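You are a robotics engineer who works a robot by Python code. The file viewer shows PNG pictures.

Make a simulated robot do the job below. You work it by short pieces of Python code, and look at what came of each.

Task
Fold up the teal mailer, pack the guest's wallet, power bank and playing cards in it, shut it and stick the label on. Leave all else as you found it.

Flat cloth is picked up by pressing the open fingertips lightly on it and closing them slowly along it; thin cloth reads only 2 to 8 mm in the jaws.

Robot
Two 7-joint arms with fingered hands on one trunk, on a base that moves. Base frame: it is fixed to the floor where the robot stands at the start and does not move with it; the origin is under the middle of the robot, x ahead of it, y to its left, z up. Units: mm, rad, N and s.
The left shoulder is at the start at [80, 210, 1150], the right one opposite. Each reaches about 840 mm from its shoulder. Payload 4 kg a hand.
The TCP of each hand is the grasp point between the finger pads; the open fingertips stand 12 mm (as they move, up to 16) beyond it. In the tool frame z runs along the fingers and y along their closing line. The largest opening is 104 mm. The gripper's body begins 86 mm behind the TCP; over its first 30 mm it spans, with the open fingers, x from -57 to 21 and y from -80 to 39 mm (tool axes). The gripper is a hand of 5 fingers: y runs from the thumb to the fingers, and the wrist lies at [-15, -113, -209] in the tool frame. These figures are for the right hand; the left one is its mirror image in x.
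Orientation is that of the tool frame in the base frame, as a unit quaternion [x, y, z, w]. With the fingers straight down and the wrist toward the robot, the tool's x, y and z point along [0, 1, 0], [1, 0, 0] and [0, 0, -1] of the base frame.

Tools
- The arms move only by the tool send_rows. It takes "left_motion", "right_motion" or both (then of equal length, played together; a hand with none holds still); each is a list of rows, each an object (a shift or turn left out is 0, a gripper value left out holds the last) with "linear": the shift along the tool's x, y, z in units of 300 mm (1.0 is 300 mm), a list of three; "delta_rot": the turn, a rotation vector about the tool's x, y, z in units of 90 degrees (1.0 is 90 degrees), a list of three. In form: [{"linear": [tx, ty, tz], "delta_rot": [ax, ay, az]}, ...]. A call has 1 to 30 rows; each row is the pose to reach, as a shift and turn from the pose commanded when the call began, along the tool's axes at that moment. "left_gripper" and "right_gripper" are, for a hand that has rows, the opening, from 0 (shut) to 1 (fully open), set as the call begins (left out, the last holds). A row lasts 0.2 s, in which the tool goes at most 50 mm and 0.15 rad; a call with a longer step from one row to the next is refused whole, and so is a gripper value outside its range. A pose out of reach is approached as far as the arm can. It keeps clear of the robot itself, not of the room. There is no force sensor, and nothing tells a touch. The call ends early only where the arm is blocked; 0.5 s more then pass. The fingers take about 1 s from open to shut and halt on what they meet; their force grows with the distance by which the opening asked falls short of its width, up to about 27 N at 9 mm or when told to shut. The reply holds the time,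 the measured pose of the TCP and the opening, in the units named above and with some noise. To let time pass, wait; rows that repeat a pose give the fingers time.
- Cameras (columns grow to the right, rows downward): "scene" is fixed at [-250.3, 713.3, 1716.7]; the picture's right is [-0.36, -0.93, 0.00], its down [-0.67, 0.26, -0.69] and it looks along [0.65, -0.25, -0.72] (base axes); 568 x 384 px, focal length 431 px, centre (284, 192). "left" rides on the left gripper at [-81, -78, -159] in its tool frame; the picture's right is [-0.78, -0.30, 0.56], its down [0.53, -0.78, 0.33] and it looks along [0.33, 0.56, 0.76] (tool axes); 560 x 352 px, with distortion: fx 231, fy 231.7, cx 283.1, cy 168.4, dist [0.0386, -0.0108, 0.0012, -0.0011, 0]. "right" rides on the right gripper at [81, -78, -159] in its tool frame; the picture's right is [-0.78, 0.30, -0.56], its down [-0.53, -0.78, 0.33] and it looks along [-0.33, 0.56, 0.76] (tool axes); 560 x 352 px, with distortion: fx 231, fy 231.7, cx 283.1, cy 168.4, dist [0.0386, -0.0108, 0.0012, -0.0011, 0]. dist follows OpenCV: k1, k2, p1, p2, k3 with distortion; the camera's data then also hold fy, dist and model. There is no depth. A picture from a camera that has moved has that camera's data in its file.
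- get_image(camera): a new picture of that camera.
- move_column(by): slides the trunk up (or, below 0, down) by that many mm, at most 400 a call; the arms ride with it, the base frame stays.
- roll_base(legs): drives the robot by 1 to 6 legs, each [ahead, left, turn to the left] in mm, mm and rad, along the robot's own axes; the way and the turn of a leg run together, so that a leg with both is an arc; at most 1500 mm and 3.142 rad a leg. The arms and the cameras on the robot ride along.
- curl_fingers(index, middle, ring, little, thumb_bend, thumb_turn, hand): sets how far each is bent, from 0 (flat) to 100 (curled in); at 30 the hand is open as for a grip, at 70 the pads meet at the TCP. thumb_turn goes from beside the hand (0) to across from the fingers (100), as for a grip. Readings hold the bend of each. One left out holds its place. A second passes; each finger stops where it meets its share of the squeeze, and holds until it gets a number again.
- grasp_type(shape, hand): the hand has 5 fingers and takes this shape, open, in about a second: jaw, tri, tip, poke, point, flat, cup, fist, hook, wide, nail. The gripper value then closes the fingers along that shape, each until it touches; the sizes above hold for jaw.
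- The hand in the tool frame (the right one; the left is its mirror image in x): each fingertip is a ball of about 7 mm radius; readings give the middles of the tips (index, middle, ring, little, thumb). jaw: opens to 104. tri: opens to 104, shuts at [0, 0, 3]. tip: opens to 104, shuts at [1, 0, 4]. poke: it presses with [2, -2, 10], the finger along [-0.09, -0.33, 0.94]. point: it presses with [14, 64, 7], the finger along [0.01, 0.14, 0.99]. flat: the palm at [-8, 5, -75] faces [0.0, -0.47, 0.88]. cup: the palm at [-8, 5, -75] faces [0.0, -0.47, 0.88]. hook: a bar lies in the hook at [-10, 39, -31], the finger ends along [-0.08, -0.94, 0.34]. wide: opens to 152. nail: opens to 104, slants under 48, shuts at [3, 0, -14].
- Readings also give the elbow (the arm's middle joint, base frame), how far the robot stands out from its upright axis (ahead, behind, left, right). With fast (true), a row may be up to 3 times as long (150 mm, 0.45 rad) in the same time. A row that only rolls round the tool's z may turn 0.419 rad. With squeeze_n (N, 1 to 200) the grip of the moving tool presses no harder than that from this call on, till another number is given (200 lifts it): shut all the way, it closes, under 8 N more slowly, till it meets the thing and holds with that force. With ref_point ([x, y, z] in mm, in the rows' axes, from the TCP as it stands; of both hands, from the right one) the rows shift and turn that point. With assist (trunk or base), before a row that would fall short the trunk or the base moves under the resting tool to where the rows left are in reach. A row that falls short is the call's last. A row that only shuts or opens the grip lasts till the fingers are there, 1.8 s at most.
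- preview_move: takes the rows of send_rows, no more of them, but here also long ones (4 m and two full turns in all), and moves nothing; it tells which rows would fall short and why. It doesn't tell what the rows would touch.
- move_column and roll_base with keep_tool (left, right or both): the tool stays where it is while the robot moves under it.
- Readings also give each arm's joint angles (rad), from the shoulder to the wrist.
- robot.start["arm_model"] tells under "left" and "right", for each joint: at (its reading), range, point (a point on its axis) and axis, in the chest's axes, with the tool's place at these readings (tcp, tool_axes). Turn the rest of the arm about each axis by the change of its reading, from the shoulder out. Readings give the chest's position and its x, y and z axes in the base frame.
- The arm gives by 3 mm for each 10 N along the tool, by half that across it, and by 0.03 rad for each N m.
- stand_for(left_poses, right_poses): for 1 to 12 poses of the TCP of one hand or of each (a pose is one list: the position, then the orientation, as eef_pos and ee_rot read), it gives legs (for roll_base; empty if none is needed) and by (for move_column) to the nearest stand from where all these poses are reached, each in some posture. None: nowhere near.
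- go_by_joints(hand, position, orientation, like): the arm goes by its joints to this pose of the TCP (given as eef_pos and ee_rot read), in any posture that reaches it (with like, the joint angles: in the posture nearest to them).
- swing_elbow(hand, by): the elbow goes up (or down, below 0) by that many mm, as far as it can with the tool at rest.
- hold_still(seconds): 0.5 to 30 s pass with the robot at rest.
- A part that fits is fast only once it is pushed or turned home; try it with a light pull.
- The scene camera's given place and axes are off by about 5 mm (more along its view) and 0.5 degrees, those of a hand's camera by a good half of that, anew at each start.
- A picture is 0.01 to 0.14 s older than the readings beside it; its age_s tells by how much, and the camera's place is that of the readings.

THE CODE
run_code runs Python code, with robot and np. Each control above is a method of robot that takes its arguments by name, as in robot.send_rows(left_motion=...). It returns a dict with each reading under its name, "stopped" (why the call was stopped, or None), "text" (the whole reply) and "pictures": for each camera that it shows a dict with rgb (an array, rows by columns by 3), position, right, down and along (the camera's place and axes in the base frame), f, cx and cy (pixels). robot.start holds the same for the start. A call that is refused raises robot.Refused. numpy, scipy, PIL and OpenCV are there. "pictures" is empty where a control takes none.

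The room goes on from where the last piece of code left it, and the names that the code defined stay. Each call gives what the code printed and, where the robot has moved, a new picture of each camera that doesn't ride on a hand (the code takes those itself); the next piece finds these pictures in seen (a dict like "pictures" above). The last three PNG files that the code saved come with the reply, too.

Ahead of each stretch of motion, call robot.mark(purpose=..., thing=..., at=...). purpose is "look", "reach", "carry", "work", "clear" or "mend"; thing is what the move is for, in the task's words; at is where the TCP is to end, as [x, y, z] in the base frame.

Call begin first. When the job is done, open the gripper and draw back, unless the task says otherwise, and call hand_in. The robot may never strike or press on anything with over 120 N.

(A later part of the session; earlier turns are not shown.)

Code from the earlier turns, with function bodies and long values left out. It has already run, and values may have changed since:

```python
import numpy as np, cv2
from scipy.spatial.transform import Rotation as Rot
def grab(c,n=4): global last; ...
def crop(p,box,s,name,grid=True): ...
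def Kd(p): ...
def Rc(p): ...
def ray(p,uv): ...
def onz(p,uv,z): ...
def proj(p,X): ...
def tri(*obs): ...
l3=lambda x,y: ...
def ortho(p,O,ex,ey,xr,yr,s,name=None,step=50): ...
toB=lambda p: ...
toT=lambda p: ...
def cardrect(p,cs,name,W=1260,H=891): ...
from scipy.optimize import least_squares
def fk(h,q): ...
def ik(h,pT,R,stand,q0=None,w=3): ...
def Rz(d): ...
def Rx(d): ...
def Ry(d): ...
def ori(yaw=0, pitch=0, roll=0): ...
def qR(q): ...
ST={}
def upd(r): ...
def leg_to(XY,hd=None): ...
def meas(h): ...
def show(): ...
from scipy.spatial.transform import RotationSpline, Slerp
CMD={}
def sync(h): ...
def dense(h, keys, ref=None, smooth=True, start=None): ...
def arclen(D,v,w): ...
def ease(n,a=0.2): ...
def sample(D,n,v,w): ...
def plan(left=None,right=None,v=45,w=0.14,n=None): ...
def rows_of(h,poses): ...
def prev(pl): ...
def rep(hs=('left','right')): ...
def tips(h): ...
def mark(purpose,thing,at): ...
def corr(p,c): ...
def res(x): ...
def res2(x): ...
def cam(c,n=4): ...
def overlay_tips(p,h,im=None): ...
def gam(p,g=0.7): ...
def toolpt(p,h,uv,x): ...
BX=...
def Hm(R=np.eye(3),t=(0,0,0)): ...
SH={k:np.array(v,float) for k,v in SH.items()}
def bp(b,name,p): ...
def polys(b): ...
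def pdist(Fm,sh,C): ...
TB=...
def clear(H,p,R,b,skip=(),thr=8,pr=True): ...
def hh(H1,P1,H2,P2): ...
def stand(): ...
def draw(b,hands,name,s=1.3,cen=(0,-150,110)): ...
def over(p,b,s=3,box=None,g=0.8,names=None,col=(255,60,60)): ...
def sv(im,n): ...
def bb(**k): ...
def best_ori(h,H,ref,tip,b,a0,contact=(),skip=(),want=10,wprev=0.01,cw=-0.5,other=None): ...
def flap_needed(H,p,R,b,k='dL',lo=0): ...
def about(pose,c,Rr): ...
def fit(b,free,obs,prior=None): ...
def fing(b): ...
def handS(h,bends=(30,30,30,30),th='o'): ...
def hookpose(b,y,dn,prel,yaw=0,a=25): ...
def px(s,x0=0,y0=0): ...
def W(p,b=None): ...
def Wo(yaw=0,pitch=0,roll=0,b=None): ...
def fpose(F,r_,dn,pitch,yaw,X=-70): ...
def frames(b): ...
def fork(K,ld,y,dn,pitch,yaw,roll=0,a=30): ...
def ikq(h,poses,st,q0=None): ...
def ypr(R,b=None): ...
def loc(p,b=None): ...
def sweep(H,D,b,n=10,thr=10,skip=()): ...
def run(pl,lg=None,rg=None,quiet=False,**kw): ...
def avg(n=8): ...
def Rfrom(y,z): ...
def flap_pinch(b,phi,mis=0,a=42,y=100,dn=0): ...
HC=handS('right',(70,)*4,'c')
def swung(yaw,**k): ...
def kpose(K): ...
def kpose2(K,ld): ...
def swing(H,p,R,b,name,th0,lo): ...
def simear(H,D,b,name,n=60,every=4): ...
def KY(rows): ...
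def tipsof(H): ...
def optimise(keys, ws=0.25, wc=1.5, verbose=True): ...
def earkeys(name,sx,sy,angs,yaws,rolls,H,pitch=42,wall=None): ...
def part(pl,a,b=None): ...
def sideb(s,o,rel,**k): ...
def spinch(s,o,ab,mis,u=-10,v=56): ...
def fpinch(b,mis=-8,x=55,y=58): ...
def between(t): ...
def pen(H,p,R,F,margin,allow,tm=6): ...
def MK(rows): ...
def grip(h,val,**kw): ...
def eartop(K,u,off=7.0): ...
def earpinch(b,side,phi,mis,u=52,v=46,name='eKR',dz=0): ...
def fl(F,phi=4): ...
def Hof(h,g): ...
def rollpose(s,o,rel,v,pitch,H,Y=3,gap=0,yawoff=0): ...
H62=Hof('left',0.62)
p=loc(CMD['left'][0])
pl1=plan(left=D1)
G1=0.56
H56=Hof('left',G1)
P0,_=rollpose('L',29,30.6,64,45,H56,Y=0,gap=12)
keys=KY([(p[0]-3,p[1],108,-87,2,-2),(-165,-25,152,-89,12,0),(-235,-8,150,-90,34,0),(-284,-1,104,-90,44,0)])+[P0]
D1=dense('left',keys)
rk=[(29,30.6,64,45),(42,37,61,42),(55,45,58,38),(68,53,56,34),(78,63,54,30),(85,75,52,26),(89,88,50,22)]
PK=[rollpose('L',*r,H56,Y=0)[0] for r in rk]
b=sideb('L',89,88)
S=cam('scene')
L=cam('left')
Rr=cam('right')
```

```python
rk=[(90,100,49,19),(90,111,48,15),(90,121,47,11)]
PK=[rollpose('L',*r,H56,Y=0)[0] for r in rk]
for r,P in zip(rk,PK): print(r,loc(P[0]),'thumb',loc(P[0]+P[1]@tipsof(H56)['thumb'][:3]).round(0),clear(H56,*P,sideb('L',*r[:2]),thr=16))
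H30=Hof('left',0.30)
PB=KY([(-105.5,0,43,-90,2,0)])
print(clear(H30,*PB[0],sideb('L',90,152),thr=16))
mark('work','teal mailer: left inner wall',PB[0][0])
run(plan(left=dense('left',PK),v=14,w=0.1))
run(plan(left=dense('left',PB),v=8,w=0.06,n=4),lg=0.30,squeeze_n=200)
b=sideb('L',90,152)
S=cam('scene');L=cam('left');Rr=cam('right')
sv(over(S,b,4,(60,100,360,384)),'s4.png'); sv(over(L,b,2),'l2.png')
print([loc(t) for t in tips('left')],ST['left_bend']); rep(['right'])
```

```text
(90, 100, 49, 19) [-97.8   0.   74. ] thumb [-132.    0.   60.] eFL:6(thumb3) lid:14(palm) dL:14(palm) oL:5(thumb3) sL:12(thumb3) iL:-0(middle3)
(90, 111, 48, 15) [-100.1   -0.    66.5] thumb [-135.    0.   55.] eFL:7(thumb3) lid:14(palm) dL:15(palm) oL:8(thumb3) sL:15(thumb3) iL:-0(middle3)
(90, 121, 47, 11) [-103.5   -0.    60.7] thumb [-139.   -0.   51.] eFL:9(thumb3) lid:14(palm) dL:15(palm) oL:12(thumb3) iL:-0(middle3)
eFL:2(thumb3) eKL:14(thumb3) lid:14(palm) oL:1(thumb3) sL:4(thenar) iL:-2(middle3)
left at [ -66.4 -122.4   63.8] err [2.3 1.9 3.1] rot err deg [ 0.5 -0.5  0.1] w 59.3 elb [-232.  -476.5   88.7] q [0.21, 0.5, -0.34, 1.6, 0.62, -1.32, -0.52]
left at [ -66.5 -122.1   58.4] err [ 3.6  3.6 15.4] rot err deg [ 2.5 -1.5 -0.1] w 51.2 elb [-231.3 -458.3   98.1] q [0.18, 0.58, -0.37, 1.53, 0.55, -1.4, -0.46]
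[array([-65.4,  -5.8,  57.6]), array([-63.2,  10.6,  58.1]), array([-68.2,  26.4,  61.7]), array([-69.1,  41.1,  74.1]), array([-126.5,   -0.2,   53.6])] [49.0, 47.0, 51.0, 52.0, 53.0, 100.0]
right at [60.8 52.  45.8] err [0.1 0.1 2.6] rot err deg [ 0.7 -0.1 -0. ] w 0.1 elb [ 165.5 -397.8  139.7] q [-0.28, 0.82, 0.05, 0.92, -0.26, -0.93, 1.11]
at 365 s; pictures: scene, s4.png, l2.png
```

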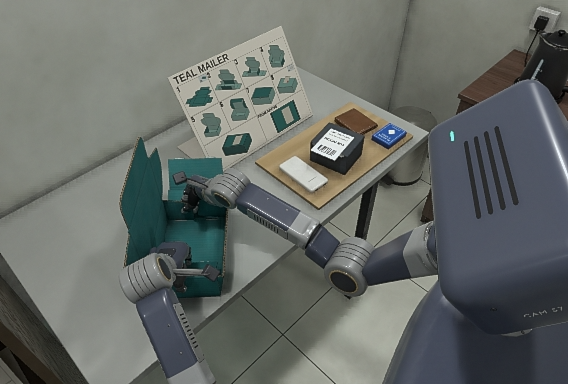

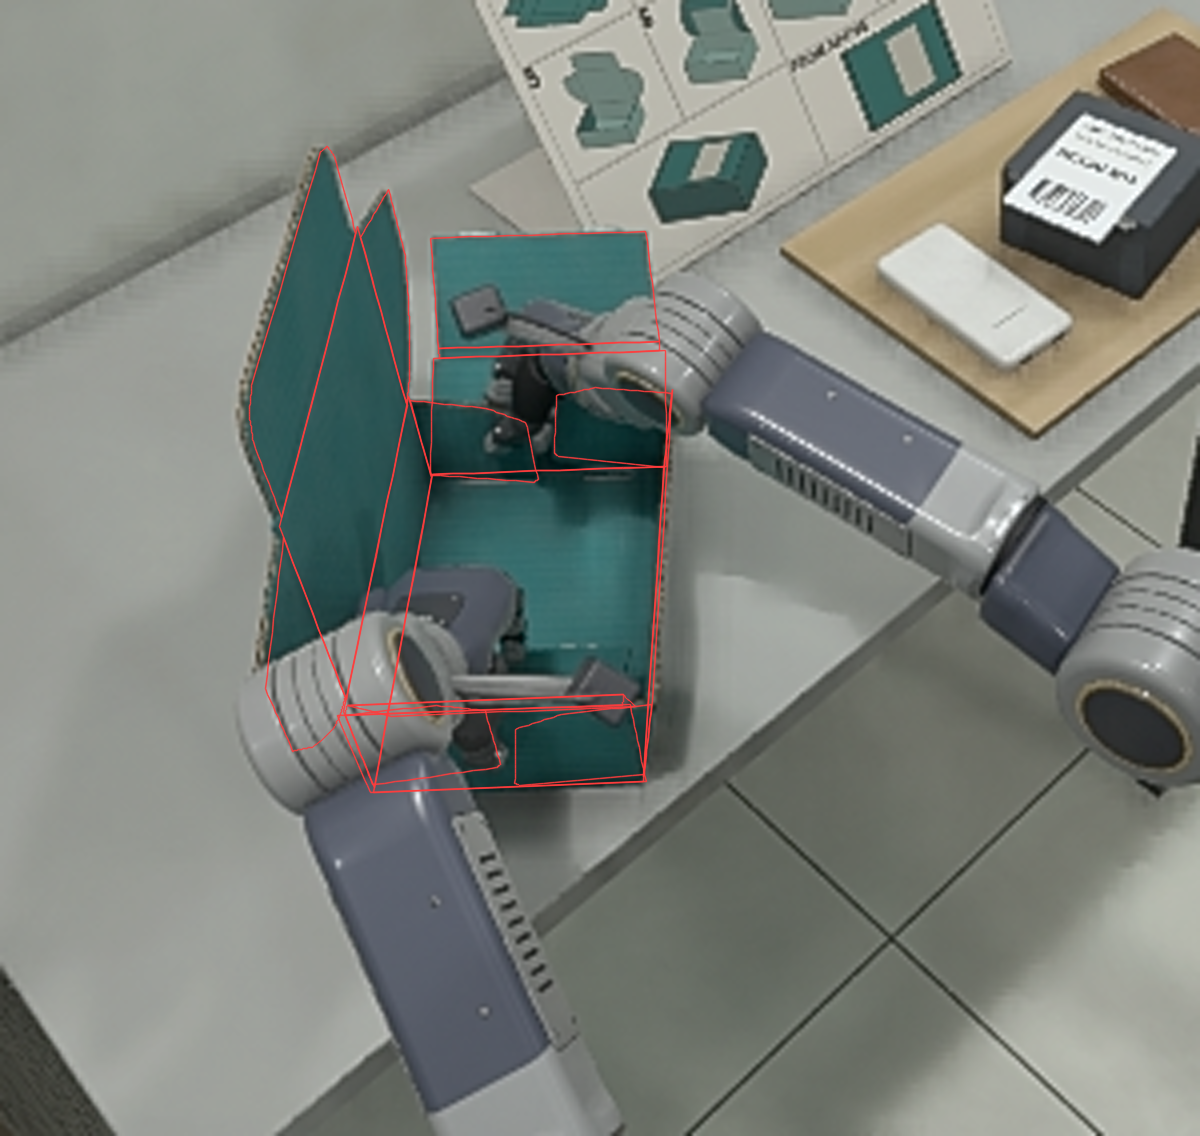

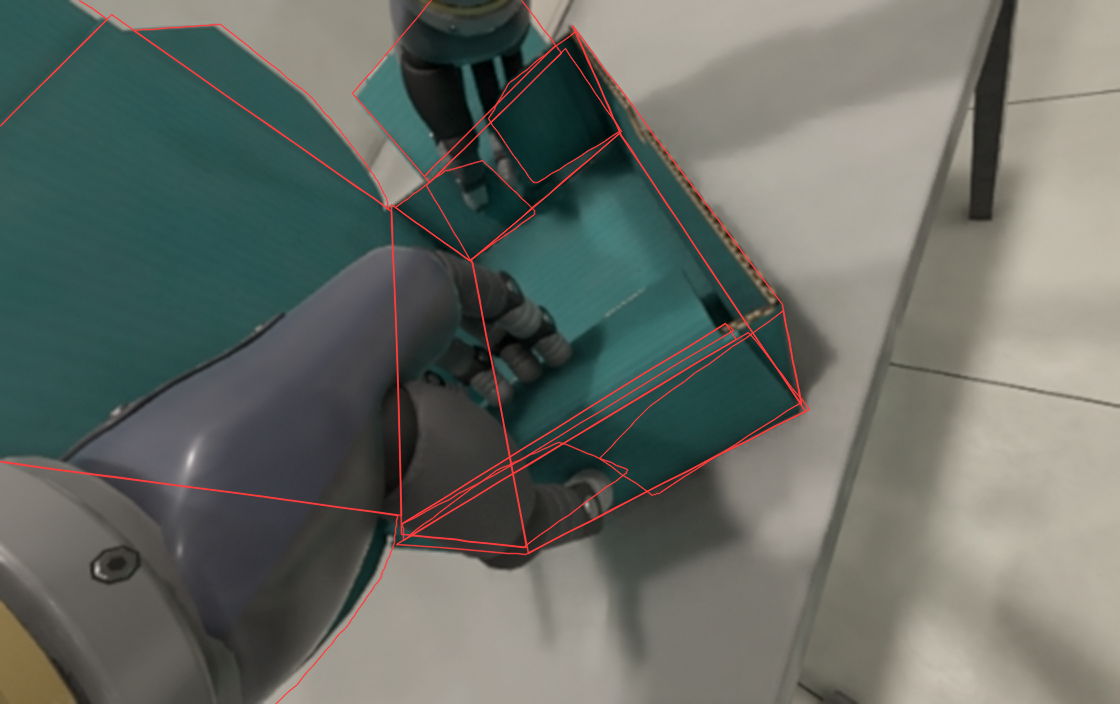

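```python
L=cam('left',8); S=cam('scene',8)
def zoom(p,box,s,g=0.6):
    x0,y0,x1,y1=box; return cv2.resize(gam(p,g)['rgb'][y0:y1,x0:x1],None,fx=s,fy=s,interpolation=cv2.INTER_CUBIC)
sv(zoom(L,(230,110,430,290),6),'l6.png')
sv(zoom(S,(130,230,240,310),10),'s10.png')
b=sideb('L',90,128)
sv(over(L,b,6,(230,110,430,290),g=0.6,names=('oL','sL','iL','eFL','F')),'l6o.png')
```

```text
at 365 s; pictures: l6.png, s10.png, l6o.png
```

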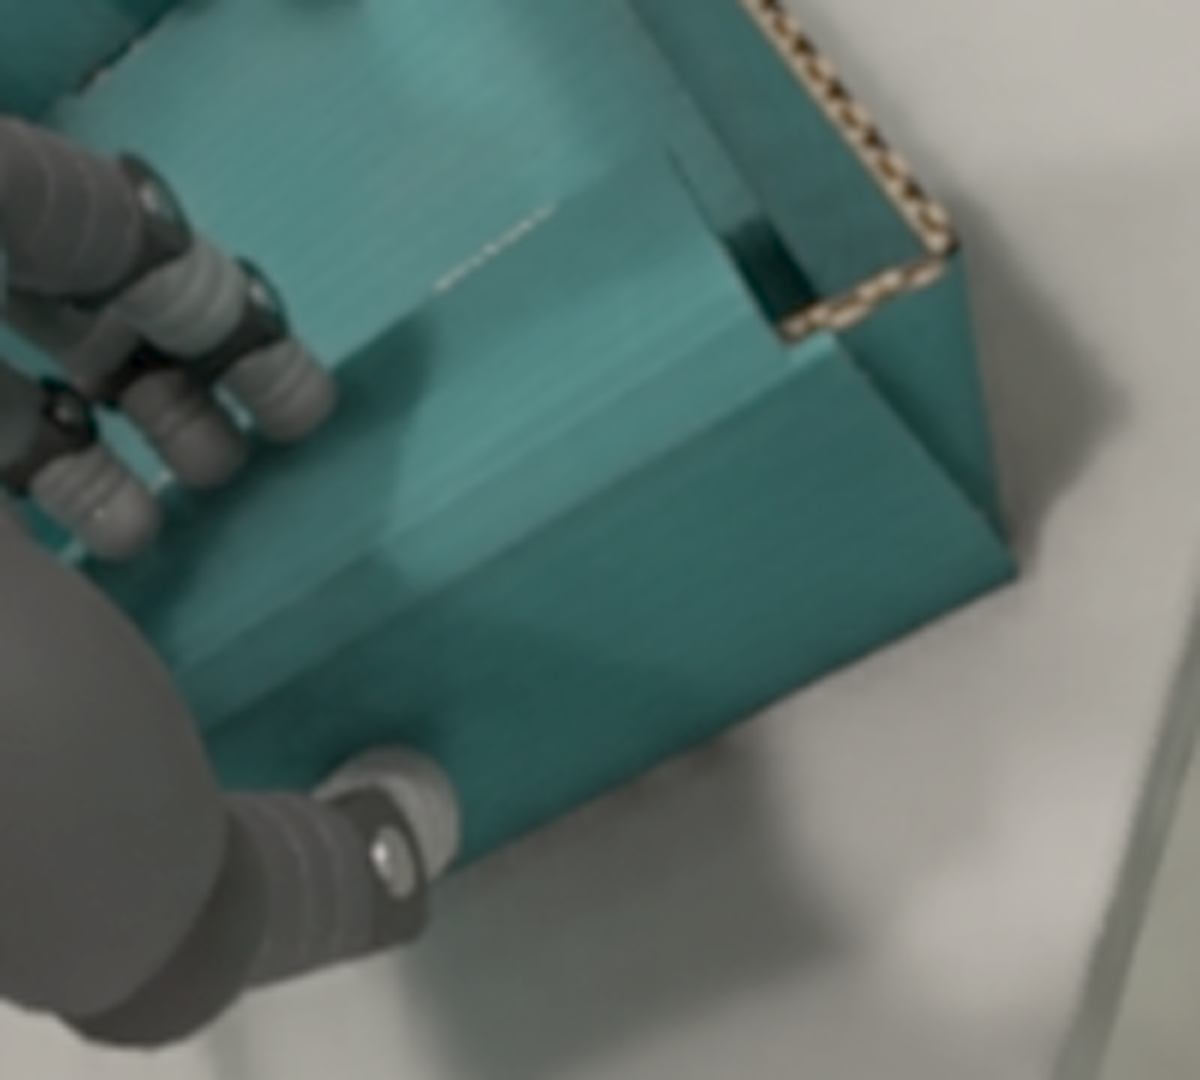

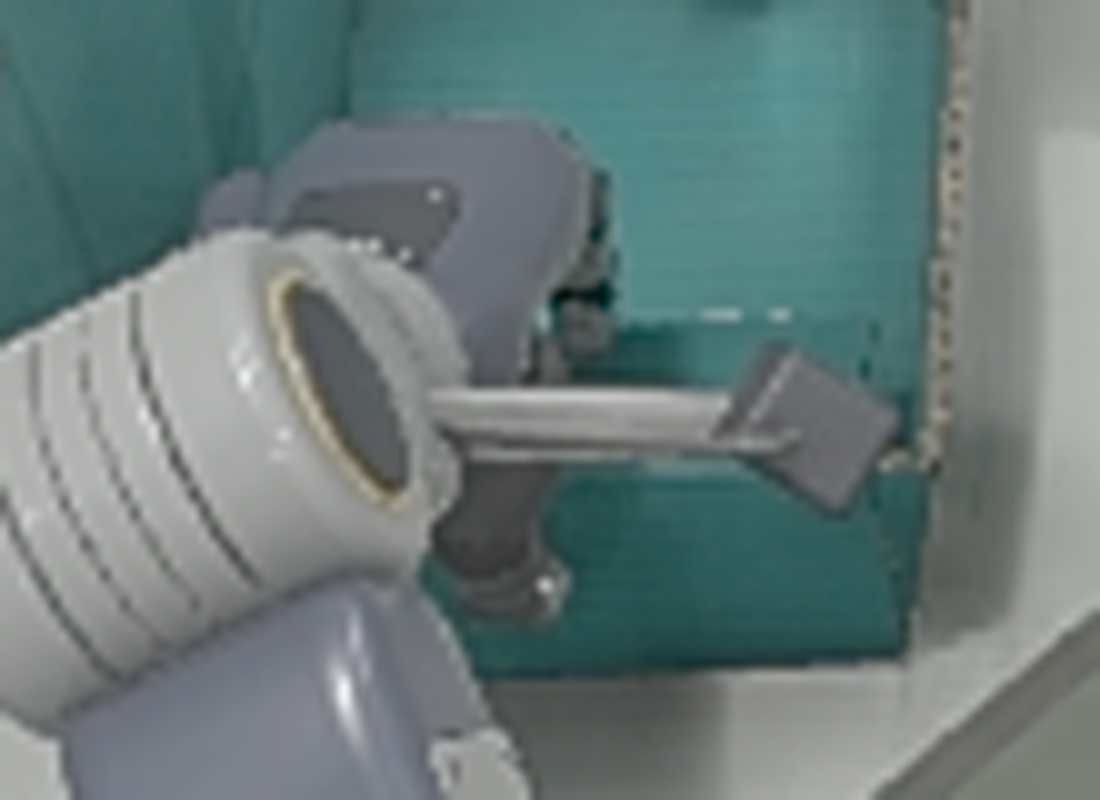

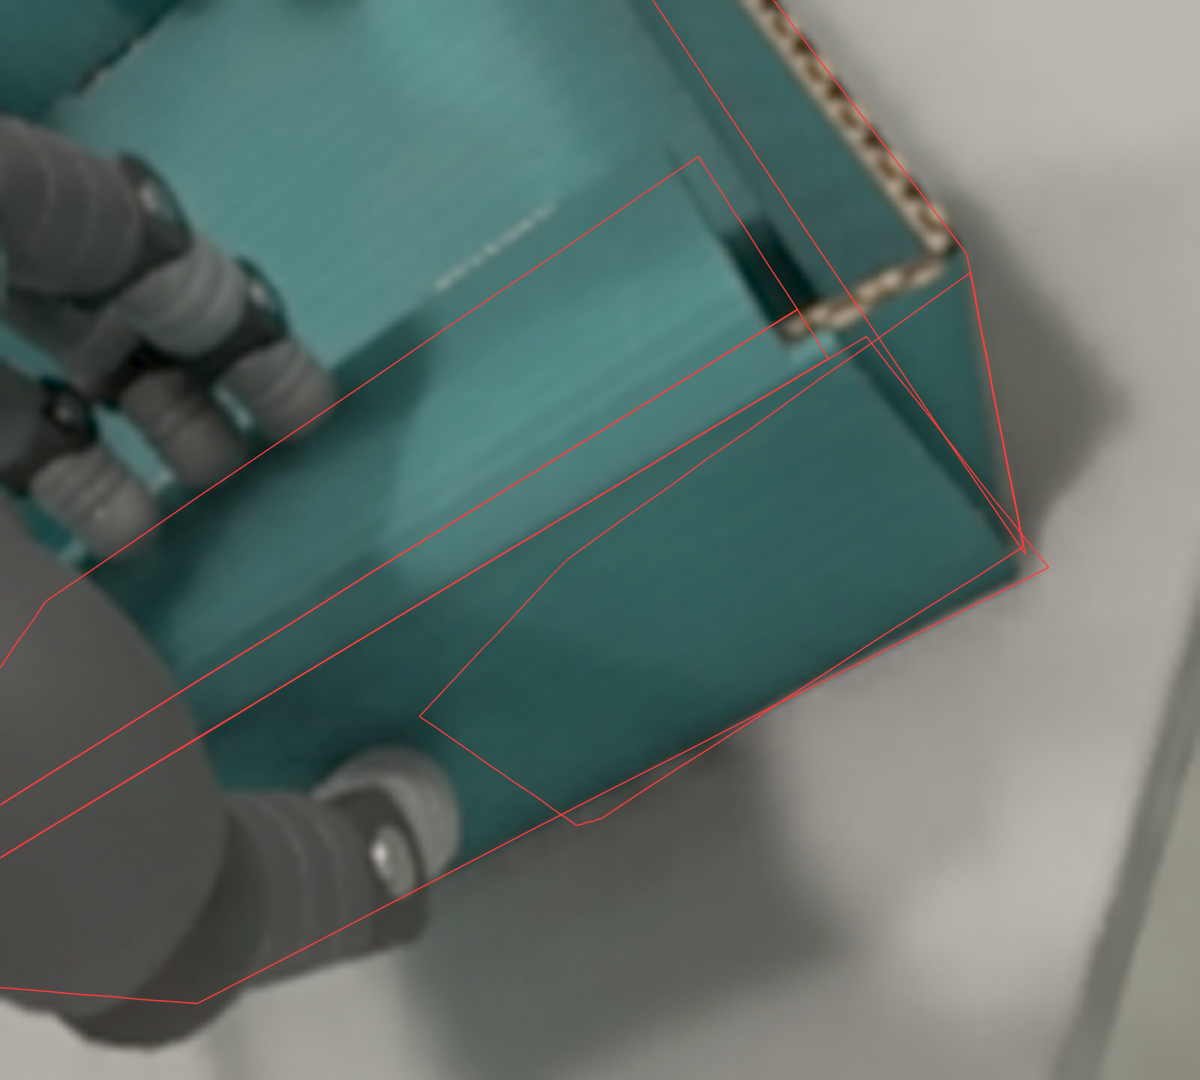

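```python
z6=px(6,230,110); s10=px(10,130,230)
b=sideb('L',90,128)
obs=[(L,'oL',(-76,0),z6(1018,572)),(L,'oL',(-76,79.5),z6(832,335)),(L,'iL',(-70.5,77),z6(668,147)),(L,'F',(115,79),z6(948,247)),(S,'oL',(-76,0),s10(910,660)),(S,'iL',(-70.5,77),s10(877,318)),(S,'F',(115,79),s10(932,465))]
b=fit(b,['x','y','F','oL','iL'],obs,prior={'x':5,'y':5})
for e in (85,90,95,100,105):
    d=dict(b); d['eFL']=e
    uv=proj(L,toB(np.array([bp(d,'eFL',(u,76.5-u*2.5/48,0)) for u in (0,16)])))
    us=proj(S,toB(np.array([bp(d,'eFL',(u,76.5-u*2.5/48,0)) for u in (0,16)])))
    print(e,((uv-[230,110]+.5)*6).round(0).tolist(),((us-[130,230]+.5)*10).round(0).tolist(),'ear top',loc(bp(d,'eFL',(48,73,0))),loc(bp(d,'eFL',(72,62,0))))
b['eFL']=95
sv(over(L,b,6,(230,110,430,290),g=0.6,names=('oL','sL','iL','eFL','F')),'l6o.png')
sv(zoom(L,(160,200,300,300),8),'l8.png')
print(robot.start['text'][:1500])
```

```text
{'x': 2.1, 'y': -47.0, 'F': 80.3, 'oL': 90.5, 'iL': 36.3} rms 0.79
85 [[953.0, 263.0], [807.0, 354.0]] [[926.0, 454.0], [851.0, 457.0]] ear top [-117.9  -40.5   81.5] [-120.   -15.1   74.7]
90 [[953.0, 263.0], [800.0, 344.0]] [[926.0, 454.0], [851.0, 452.0]] ear top [-113.7  -40.3   81.5] [-113.7  -14.8   74.7]
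95 [[953.0, 263.0], [794.0, 334.0]] [[926.0, 454.0], [852.0, 446.0]] ear top [-109.5  -40.5   81.5] [-107.4  -15.1   74.7]
100 [[953.0, 263.0], [789.0, 323.0]] [[926.0, 454.0], [853.0, 441.0]] ear top [-105.4  -41.    81.4] [-101.2  -15.9   74.5]
105 [[953.0, 263.0], [786.0, 311.0]] [[926.0, 454.0], [855.0, 436.0]] ear top [-101.3  -41.9   81.2] [-95.1 -17.2  74.3]
t: 0.0
left_eef_pos: [330.0, 492.6, 988.4]
left_ee_rot: [0.707, 0.707, 0.0, 0.0]
left_width: 103.6
left_shape: jaw
left_bend: [30.0, 30.0, 30.0, 30.0, 30.0, 97.0]
left_fingertips: [[-5.6, 57.4, 3.2], [10.5, 59.5, 3.9], [27.8, 60.2, -0.8], [43.1, 56.7, -18.8], [0.9, -59.7, 2.0]]
left_joint angles: [1.468, 0.843, -0.398, 1.85, 1.014, -2.012, -0.389]
left_elbow: [94.2, 422.7, 936.7]
right_eef_pos: [543.0, -326.5, 974.5]
right_ee_rot: [0.707, 0.707, 0.0, 0.0]
right_width: 103.4
right_shape: jaw
right_bend: [30.0, 30.0, 30.0, 30.0, 30.0, 97.0]
right_fingertips: [[6.3, 58.1, 2.9], [-11.3, 58.9, 3.3], [-27.7, 58.3, 0.3], [-44.3, 57.6, -18.7], [0.1, -59.7, 2.7]]
right_joint angles: [0.86, 0.972, -0.691, 1.67, 0.688, -1.693, 0.15]
right_elbow: [227.2, -400.7, 968.7]
trunk travel left (down, up): [-525.0, 315.0]
robot x, y, heading: [-1.4, 0.6, 0.001]
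stands out: [619.0, 270.0, 555.0, 467.0]
chest position: [2.1, 1.4, 1150.6]
chest axes: [[1.0, 0.0, -0.002], [0.0, 1.0, -0.0004], [0.002, 0.0004, 1.0]]
at 365 s; pictures: l6o.png, l8.png
```

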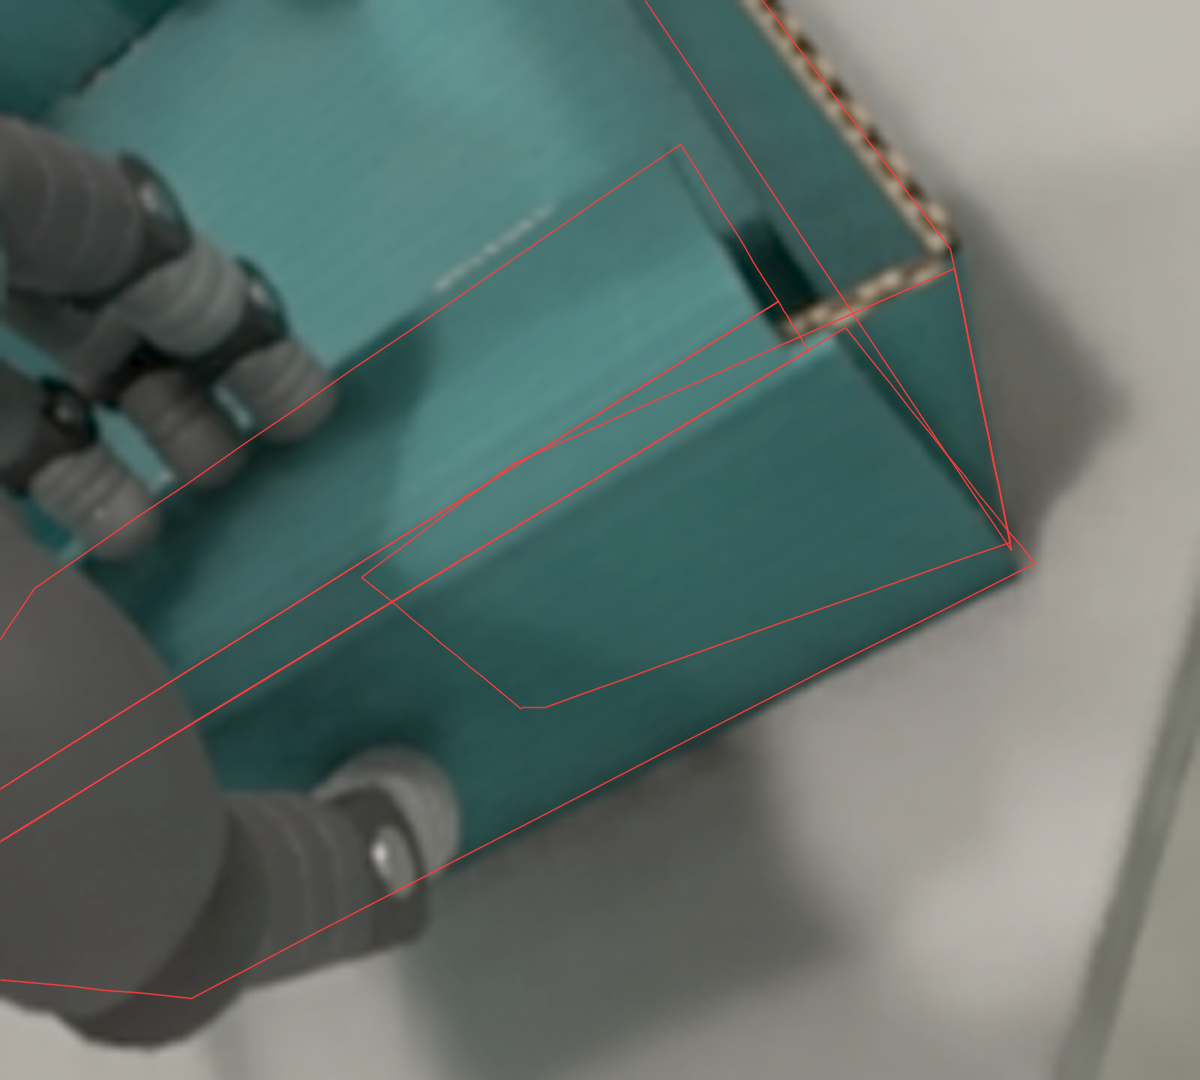

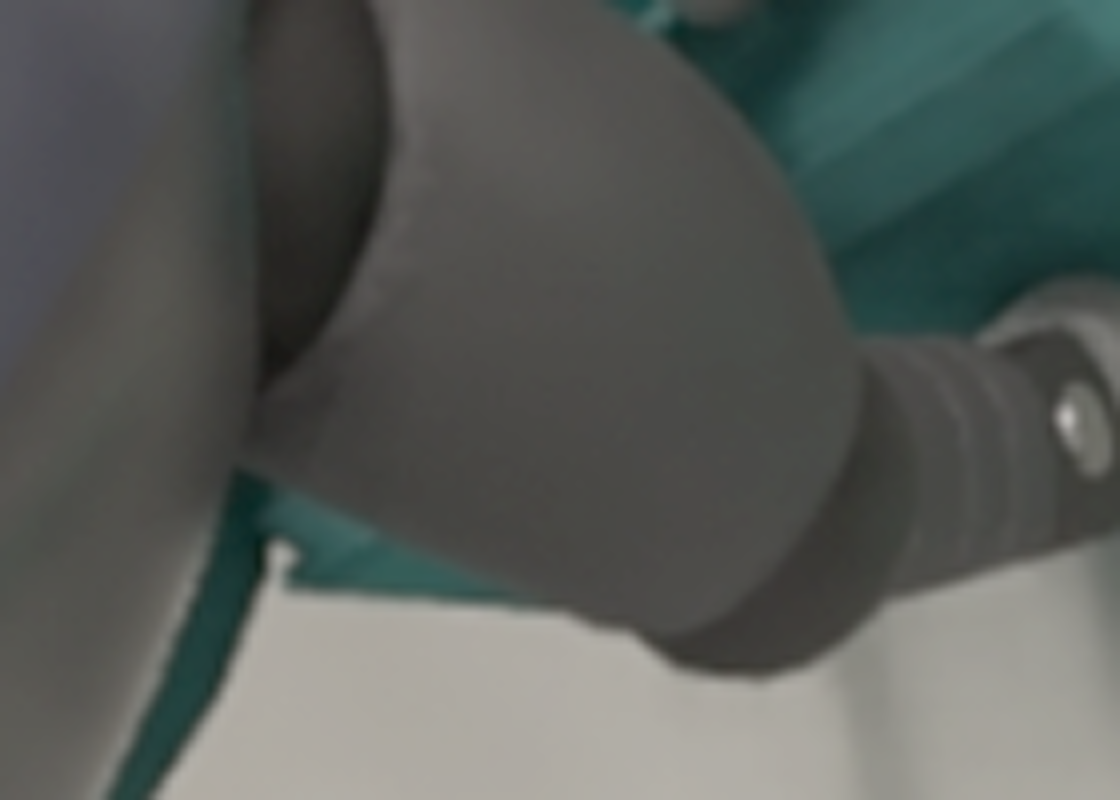

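```python
def col(p,P):
    uv=proj(p,toB(np.atleast_2d(P)))[0]; return cv2.getRectSubPix(p['rgb'].astype(np.float32),(1,1),tuple(map(float,uv)))[0,0].round(0)
for nm,pt in [('sL',(-50,3.3,-1)),('sL',(-65,3.3,-1)),('iL',(-55,10,-1)),('iL',(-55,35,-1)),('iL',(-55,65,-1)),('oL',(-55,60,-1)),('floor',(40,-30,1)),('floor',(20,20,1)),('iR',(60,40,1)),('iR',(-60,50,1)),('oR',(-62,65,1))]:
    print(nm,pt,col(L,bp(b,nm,pt)),col(S,bp(b,nm,pt)))
T_=tips('left')
for s_ in (30,45,63,75,90,110):
    def f(x):
        d=dict(b); d.update(sL=s_,iL=x[0]-s_); Fm=frames(d)['iL']; r=[]
        for p_,k,xy,uv in obs:
            if k=='iL': r+=list(proj(p_,toB(bp(d,k,(*xy,0))))[0]-uv)
        return r
    s=least_squares(f,[126.]); d=dict(b); d.update(sL=s_,iL=s.x[0]-s_); Fm=frames(d)['iL']
    print(s_,s.x.round(1),np.round(s.fun,1),'tips dist',((T_[:3]-Fm[:3,3])@Fm[:3,:3]).round(1).tolist())
```

```text
sL (-50, 3.3, -1) [34. 79. 75.] [91. 94. 94.]
sL (-65, 3.3, -1) [34. 77. 74.] [55. 56. 59.]
iL (-55, 10, -1) [41. 92. 89.] [57. 58. 61.]
iL (-55, 35, -1) [35. 79. 75.] [74. 76. 79.]
iL (-55, 65, -1) [30. 67. 65.] [29. 70. 70.]
oL (-55, 60, -1) [19. 51. 48.] [18. 52. 51.]
floor (40, -30, 1) [ 48. 100.  97.] [40. 94. 95.]
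floor (20, 20, 1) [42. 87. 84.] [59. 64. 73.]
iR (60, 40, 1) [32. 34. 29.] [45. 91. 90.]
iR (-60, 50, 1) [50. 97. 93.] [46. 98. 97.]
oR (-62, 65, 1) [18. 45. 43.] [42. 93. 93.]
30 [126.7] [ 1.3 -0.8 -0.1 -0.4] tips dist [[-6.9, 55.3, -5.5], [9.5, 56.7, -7.3], [25.2, 50.5, -7.1]]
45 [127.] [ 1.4 -0.8 -0.  -0.4] tips dist [[-6.9, 53.5, -5.8], [9.5, 54.9, -7.6], [25.2, 48.8, -7.4]]
63 [126.9] [ 1.6 -0.9  0.1 -0.5] tips dist [[-6.9, 51.6, -6.3], [9.5, 53.0, -8.1], [25.2, 46.9, -7.9]]
75 [126.6] [ 1.6 -0.9  0.2 -0.5] tips dist [[-6.9, 50.5, -6.8], [9.5, 51.9, -8.5], [25.2, 45.8, -8.4]]
90 [125.9] [ 1.7 -1.   0.2 -0.6] tips dist [[-6.9, 49.4, -7.4], [9.5, 50.8, -9.1], [25.2, 44.7, -9.1]]
110 [124.6] [ 1.8 -1.   0.3 -0.6] tips dist [[-6.9, 48.6, -8.3], [9.5, 50.1, -10.0], [25.2, 44.0, -10.1]]
at 365 s; pictures: none, as the robot has not moved
```

```python
def sideb(s,o,rel,**k): return bb(**{'o'+s:o,'s'+s:rel/2,'i'+s:rel/2},**k)
BX.update(x=2.1,y=-47.5,eFL=94,eKL=100,F=80.3,oL=90,sL=58,iL=58,sR=17,iR=17)
H48=Hof('left',0.50)
P,b=rollpose('L',90,116,48,10,H48,Y=0); print(loc(P[0]),'thumb',loc(P[0]+P[1]@tipsof(H48)['thumb'][:3]))
mark('mend','teal mailer: left inner wall',P[0])
run(plan(left=dense('left',[P]),v=10,w=0.06,n=4),lg=0.50)
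S=cam('scene',8);L=cam('left',8)
sv(over(S,BX,4,(60,100,360,384)),'s4.png'); sv(zoom(L,(230,110,430,290),6),'l6.png'); sv(over(L,BX,6,(230,110,430,290),g=0.6,names=('oL','sL','iL','eFL','F')),'l6o.png')
print([loc(t) for t in tips('left')],ST['left_bend']); rep(['right']); print([loc(t) for t in tips('right')])
for k in (0,6,10,16,22): print(k,fing(k).round(0).tolist())
```

```text
[-99.3   0.   68.9] thumb [-131.9   -0.    60.5]
left at [ -63.5 -118.2   69.7] err [2.3 1.9 0.8] rot err deg [-0.1 -0.1  0.1] w 51.4 elb [-231.8 -464.4   91.4] q [0.19, 0.54, -0.34, 1.58, 0.6, -1.36, -0.48]
[array([-64.3,  -6.1,  71.5]), array([-64.1,  10.3,  71.9]), array([-64.4,  26.5,  75.1]), array([-64. ,  42.3,  87.1]), array([-130.2,   -0.4,   60.3])] [50.0, 51.0, 50.0, 50.0, 49.0, 100.0]
right at [62.6 54.  44.8] err [2.  2.1 1.6] rot err deg [ 0.4 -0.3 -0.2] w 0.1 elb [ 165.5 -397.8  139.7] q [-0.28, 0.82, 0.05, 0.93, -0.26, -0.94, 1.11]
[array([119.2,  35.1,  46.8]), array([118.9,  19.1,  36.2]), array([119.7,   2.9,  30.6]), array([123.5, -17.3,  31.7]), array([107.1,  26.1,  43.1])]
0 [[62.0, -52.0], [86.0, -35.0], [106.0, -19.0]]
6 [[59.0, -48.0], [80.0, -31.0], [97.0, -15.0]]
10 [[58.0, -46.0], [76.0, -28.0], [90.0, -12.0]]
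16 [[55.0, -42.0], [69.0, -24.0], [81.0, -7.0]]
22 [[52.0, -39.0], [63.0, -20.0], [72.0, -3.0]]
at 366 s; pictures: scene, s4.png, l6.png, l6o.png
```

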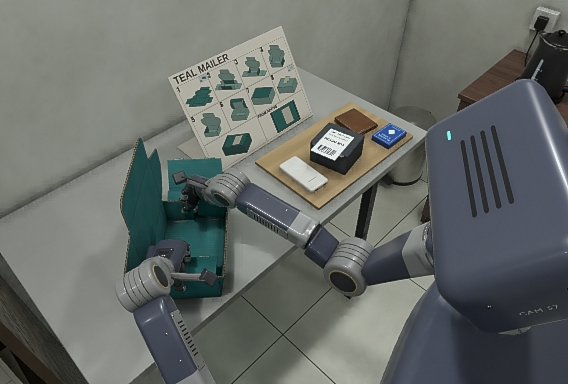

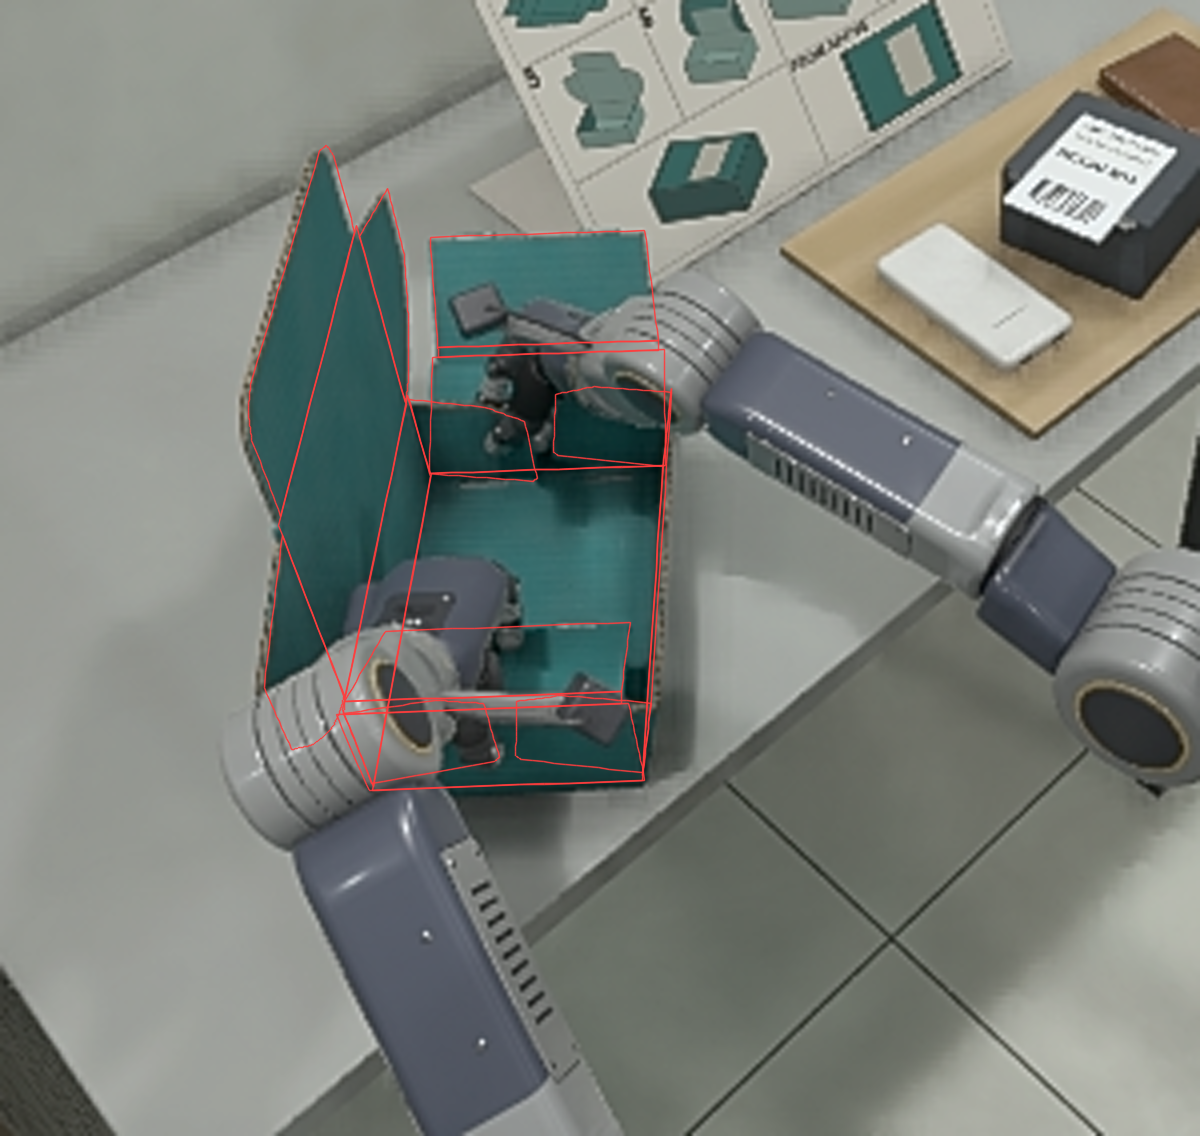

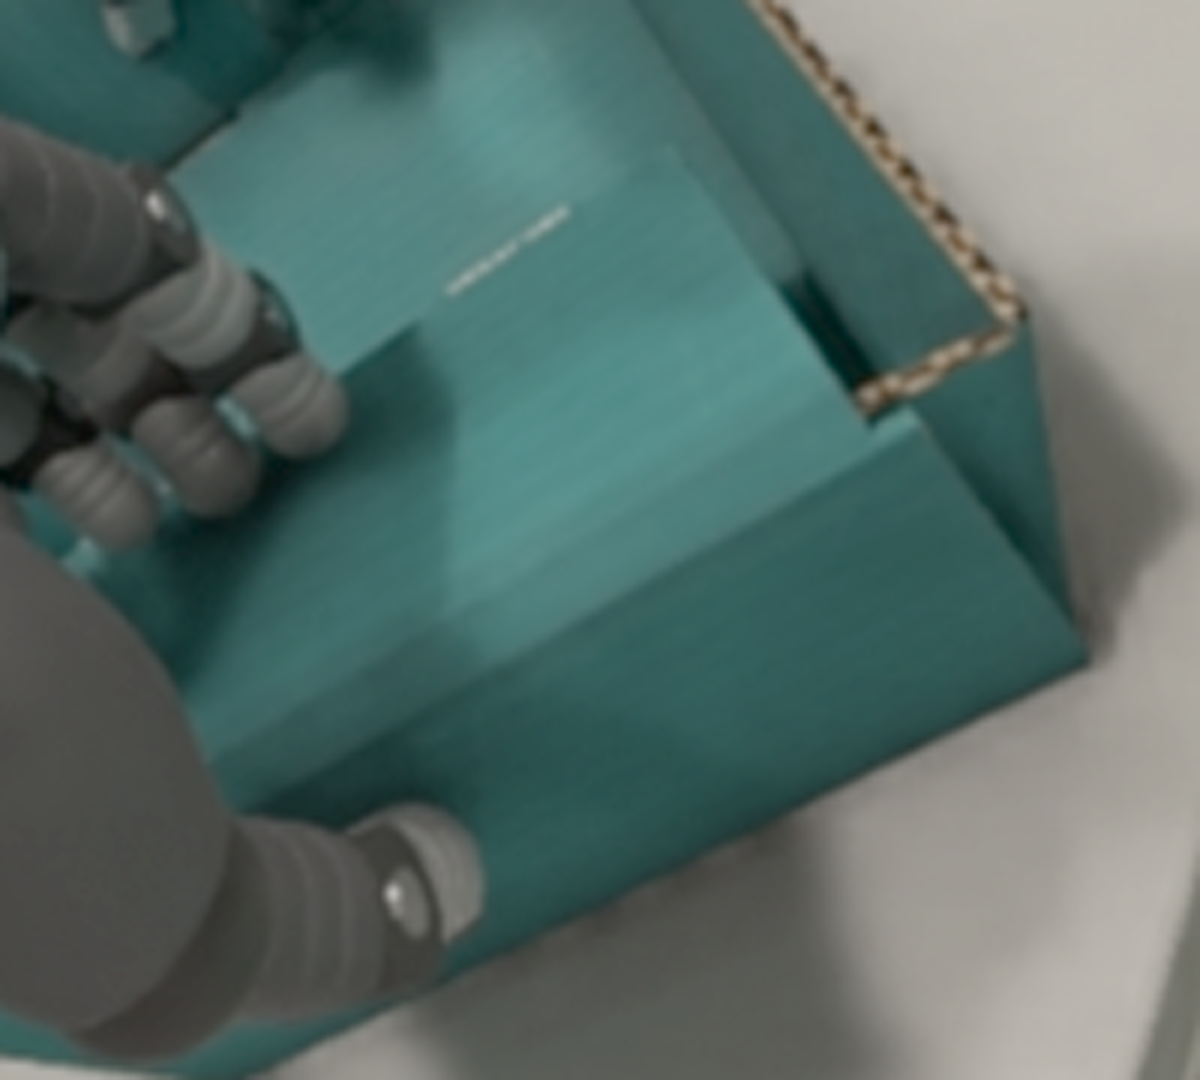

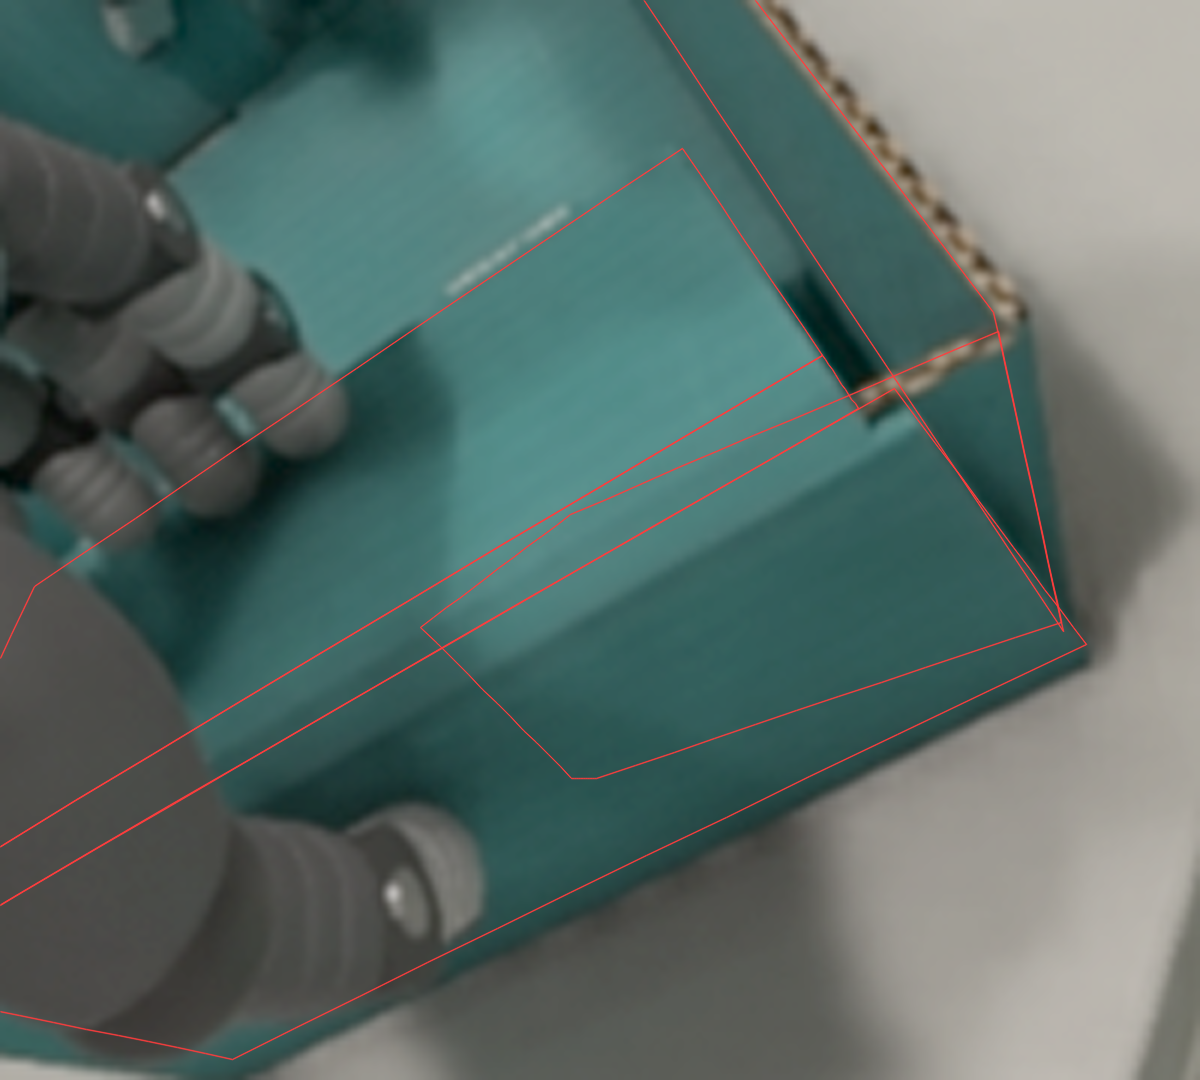

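```python
BX.update(x=2.0,y=-48.8,oL=88.5)
TB['z']=[(-52,-60),(-66,-31),(-78,-6)]
def Hcurl(h,fb=16,th='z',tip=None):
    A,N=handS(h,(fb,)*4,th)
    if tip is not None:
        T=tipsof((A,N))
        for nm,t in zip(('index','middle','ring','little','thumb'),tip):
            d=np.array(t)-T[nm][:3]
            for sf,(a0,a1) in (('2',(0.3,0.65)),('3',(0.65,1))):
                ix=np.where(N==nm+sf)[0]; A[ix,:3]+=np.linspace(a0,a1,len(ix))[:,None]*d
    for nm in ('index','middle','ring','little'): A[N==nm+'3',3]-=0.5
    return A,N
HCc=Hcurl('right',16,tip=[(6,81,-3.5),(-10.7,83,-2.6),(-28,83,-6),(-43,79,-25),(1.6,-78,-6)])
def ceiling(H,p,R,K,es):
    A,N=H; C=p+A[:,:3]@R.T; out=[]
    for e in es:
        Fm=frames(bb(K=K,eKR=e))['eKR']; lo,hi=-25,25
        for _ in range(14):
            m=(lo+hi)/2; d,_=pdist(Fm,SH['eKR'],C+[0,0,m]); d=d-A[:,3]
            if d.min()<0: lo=m
            else: hi=m
        out.append(f'{e}:{-hi:.1f}{N[d.argmin()][0]}')
    return ' '.join(out)
def cclamp(H,K,e,u,yaw,pitch,roll,dz=0):
    T=tipsof(H); ref=(T['index'][:3]+T['middle'][:3])/2; v=np.interp(u,[0,48,72],[75.5,73,62])
    c=bp(bb(K=K,eKR=e),'eKR',(u,v,0)); R=Wo(yaw,pitch,roll); return c+[0,0,4.5+dz]-R@ref,R
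for yaw,pitch,roll in [(-38,12,0),(-44,12,0),(-38,12,8),(-38,12,-8),(-44,16,-8)]:
    P=cclamp(HCc,80,92,52,yaw,pitch,roll); T=tipsof(HCc)
    print(yaw,pitch,roll,'TCP',loc(P[0]).round(0),[loc(P[0]+P[1]@T[k][:3]).round(0).tolist() for k in('index','middle','thumb')],clear(HCc,*P,bb(K=80,eKR=92),thr=15),hh(HCc,P,H48,CMD['left']))
    print('   ',ceiling(HCc,*P,80,range(74,108,3)))
```

```text
-38 12 0 TCP [ 62. -24.  65.] [[106.0, 42.0, 85.0], [120.0, 33.0, 85.0], [13.0, -84.0, 55.0]] F:-7(thumb3) eKR:0(index3) (48, np.str_('camera'), np.str_('palm'))
    74:4.5r 77:2.2m 80:-1.4m 83:-2.6m 86:-2.7m 89:-1.5m 92:0.5i 95:-2.7i 98:-3.9i 101:-4.2i 104:-3.6i 107:-2.0i
-44 12 0 TCP [ 56. -18.  65.] [[106.0, 43.0, 85.0], [120.0, 33.0, 85.0], [1.0, -73.0, 55.0]] F:4(thumb3) eKR:-0(index3) (32, np.str_('camera'), np.str_('palm'))
    74:5.3r 77:4.8m 80:-0.8m 83:-2.3m 86:-2.6m 89:-1.6m 92:-0.4i 95:-3.0i 98:-4.1i 101:-4.2i 104:-3.5i 107:-1.7i
-38 12 8 TCP [ 60. -22.  66.] [[106.0, 42.0, 87.0], [120.0, 33.0, 84.0], [10.0, -81.0, 56.0]] F:-4(thumb3) eKR:0(middle3) (69, np.str_('camera'), np.str_('palm'))
    74:0.9r 77:1.2m 80:-2.5m 83:-3.8m 86:-3.9m 89:-2.7m 92:0.7m 95:-1.6i 98:-2.8i 101:-3.0i 104:-2.4i 107:-0.7i
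-38 12 -8 TCP [ 65. -25.  65.] [[106.0, 42.0, 84.0], [120.0, 33.0, 86.0], [17.0, -86.0, 54.0]] F:-8(thumb3) eKR:-0(index3) (28, np.str_('camera'), np.str_('palm'))
    74:7.9r 77:3.5m 80:-0.2m 83:-1.5m 86:-1.5m 89:-0.3m 92:-0.7i 95:-3.9i 98:-5.1i 101:-5.4i 104:-4.7i 107:-3.1i
-44 16 -8 TCP [ 60. -19.  59.] [[106.0, 43.0, 84.0], [120.0, 33.0, 86.0], [7.0, -75.0, 44.0]] F:-0(thumb3) eKR:-1(index3) (5, np.str_('camera'), np.str_('palm'))
    74:9.0r 77:6.2m 80:0.5m 83:-1.1m 86:-1.3m 89:-0.4m 92:-1.7i 95:-4.3i 98:-5.3i 101:-5.4i 104:-4.7i 107:-2.9i
at 366 s; pictures: none, as the robot has not moved
```

```python
CY,CP,CR,CU=-31,11,4,56
Pl=cclamp(HCc,80,92,CU,CY,CP,CR); Pp=cclamp(HCc,80,92,CU,CY,CP,CR,dz=40)
T=tipsof(HCc); print('TCP',loc(Pl[0]).round(0),[loc(Pl[0]+Pl[1]@T[k][:3]).round(0).tolist() for k in('index','middle','thumb')],clear(HCc,*Pl,bb(K=80,eKR=92),thr=15),hh(HCc,Pl,H48,CMD['left']))
print('   ',ceiling(HCc,*Pl,80,range(74,108,3)))
p,R=CMD['right']; print(loc(p),ypr(R,BX))
HR2=Hof('right',0.2)
Rm=Slerp([0,1],Rot.from_matrix([R,Pp[1]]))
keys=[(p+R@[0,0,-36],R),(W((105,-10,104)),Rm(0.35).as_matrix()),Pp]
D=dense('right',keys); sweep(HR2,D,bb(K=80,eKR=95),n=12,thr=12)
print([hh(HR2,(D[0][i],D[1][i]),H48,CMD['left']) for i in range(0,400,57)])
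plr=plan(right=D); prev(plr)
prev(plan(right=dense('right',keys+[Pl,cclamp(HCc,91,92,CU,CY,CP,CR)])))
draw(bb(K=80),[(HCc,Pl,(200,0,0)),(H48,CMD['left'],(0,0,200))],'d.png',cen=(0,-100,130))
```

```text
TCP [ 69. -33.  66.] [[105.0, 37.0, 85.0], [121.0, 30.0, 83.0], [27.0, -99.0, 57.0]] F:-5(thumb2) eKR:1(middle3) (82, np.str_('camera'), np.str_('palm'))
    74:2.2r 77:2.6m 80:-2.0m 83:-3.4m 86:-3.5m 89:-2.1m 92:2.6m 95:-1.8i 98:-3.2i 101:-3.4i 104:-2.6i 107:-0.2i
[113.6  26.   43.2] [-82.5  -0.   32.5]
   0 [114.  26.  43.] eFR:6(thenar) eKR:5(thumb3) oR:7(ring3)
   36 [117.   9.  70.] eFR:11(ring3) eKR:3(thumb3)
   73 [114.   2.  85.] eFR:10(ring3)
   109 [111.  -3.  96.] eFR:11(ring3)
   145 [108.  -7. 102.] 
   181 [103. -11. 104.] 
   218 [ 99. -16. 105.] 
   254 [ 94. -20. 105.] 
   290 [ 88. -23. 105.] 
   326 [ 82. -27. 105.] 
   363 [ 76. -30. 106.] 
   399 [ 69. -33. 106.] 
[(88, np.str_('wrist'), np.str_('palm')), (121, np.str_('wrist'), np.str_('palm')), (132, np.str_('thumb2'), np.str_('index1')), (129, np.str_('thumb2'), np.str_('index1')), (123, np.str_('camera'), np.str_('palm')), (116, np.str_('camera'), np.str_('palm')), (111, np.str_('camera'), np.str_('palm')), (109, np.str_('camera'), np.str_('palm'))]
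preview 9 rows: every row is in reach
right fingertips at the last pose, as now bent (base frame): [[468.0, 656.0, 944.0], [479.0, 640.0, 943.0], [488.0, 625.0, 945.0], [498.0, 612.0, 956.0], [463.0, 641.0, 943.0]]
preview 11 rows: every row is in reach
right fingertips at the last pose, as now bent (base frame): [[464.0, 643.0, 895.0], [475.0, 627.0, 893.0], [484.0, 612.0, 895.0], [493.0, 598.0, 906.0], [459.0, 628.0, 894.0]]
at 366 s; pictures: scene, d.png
```

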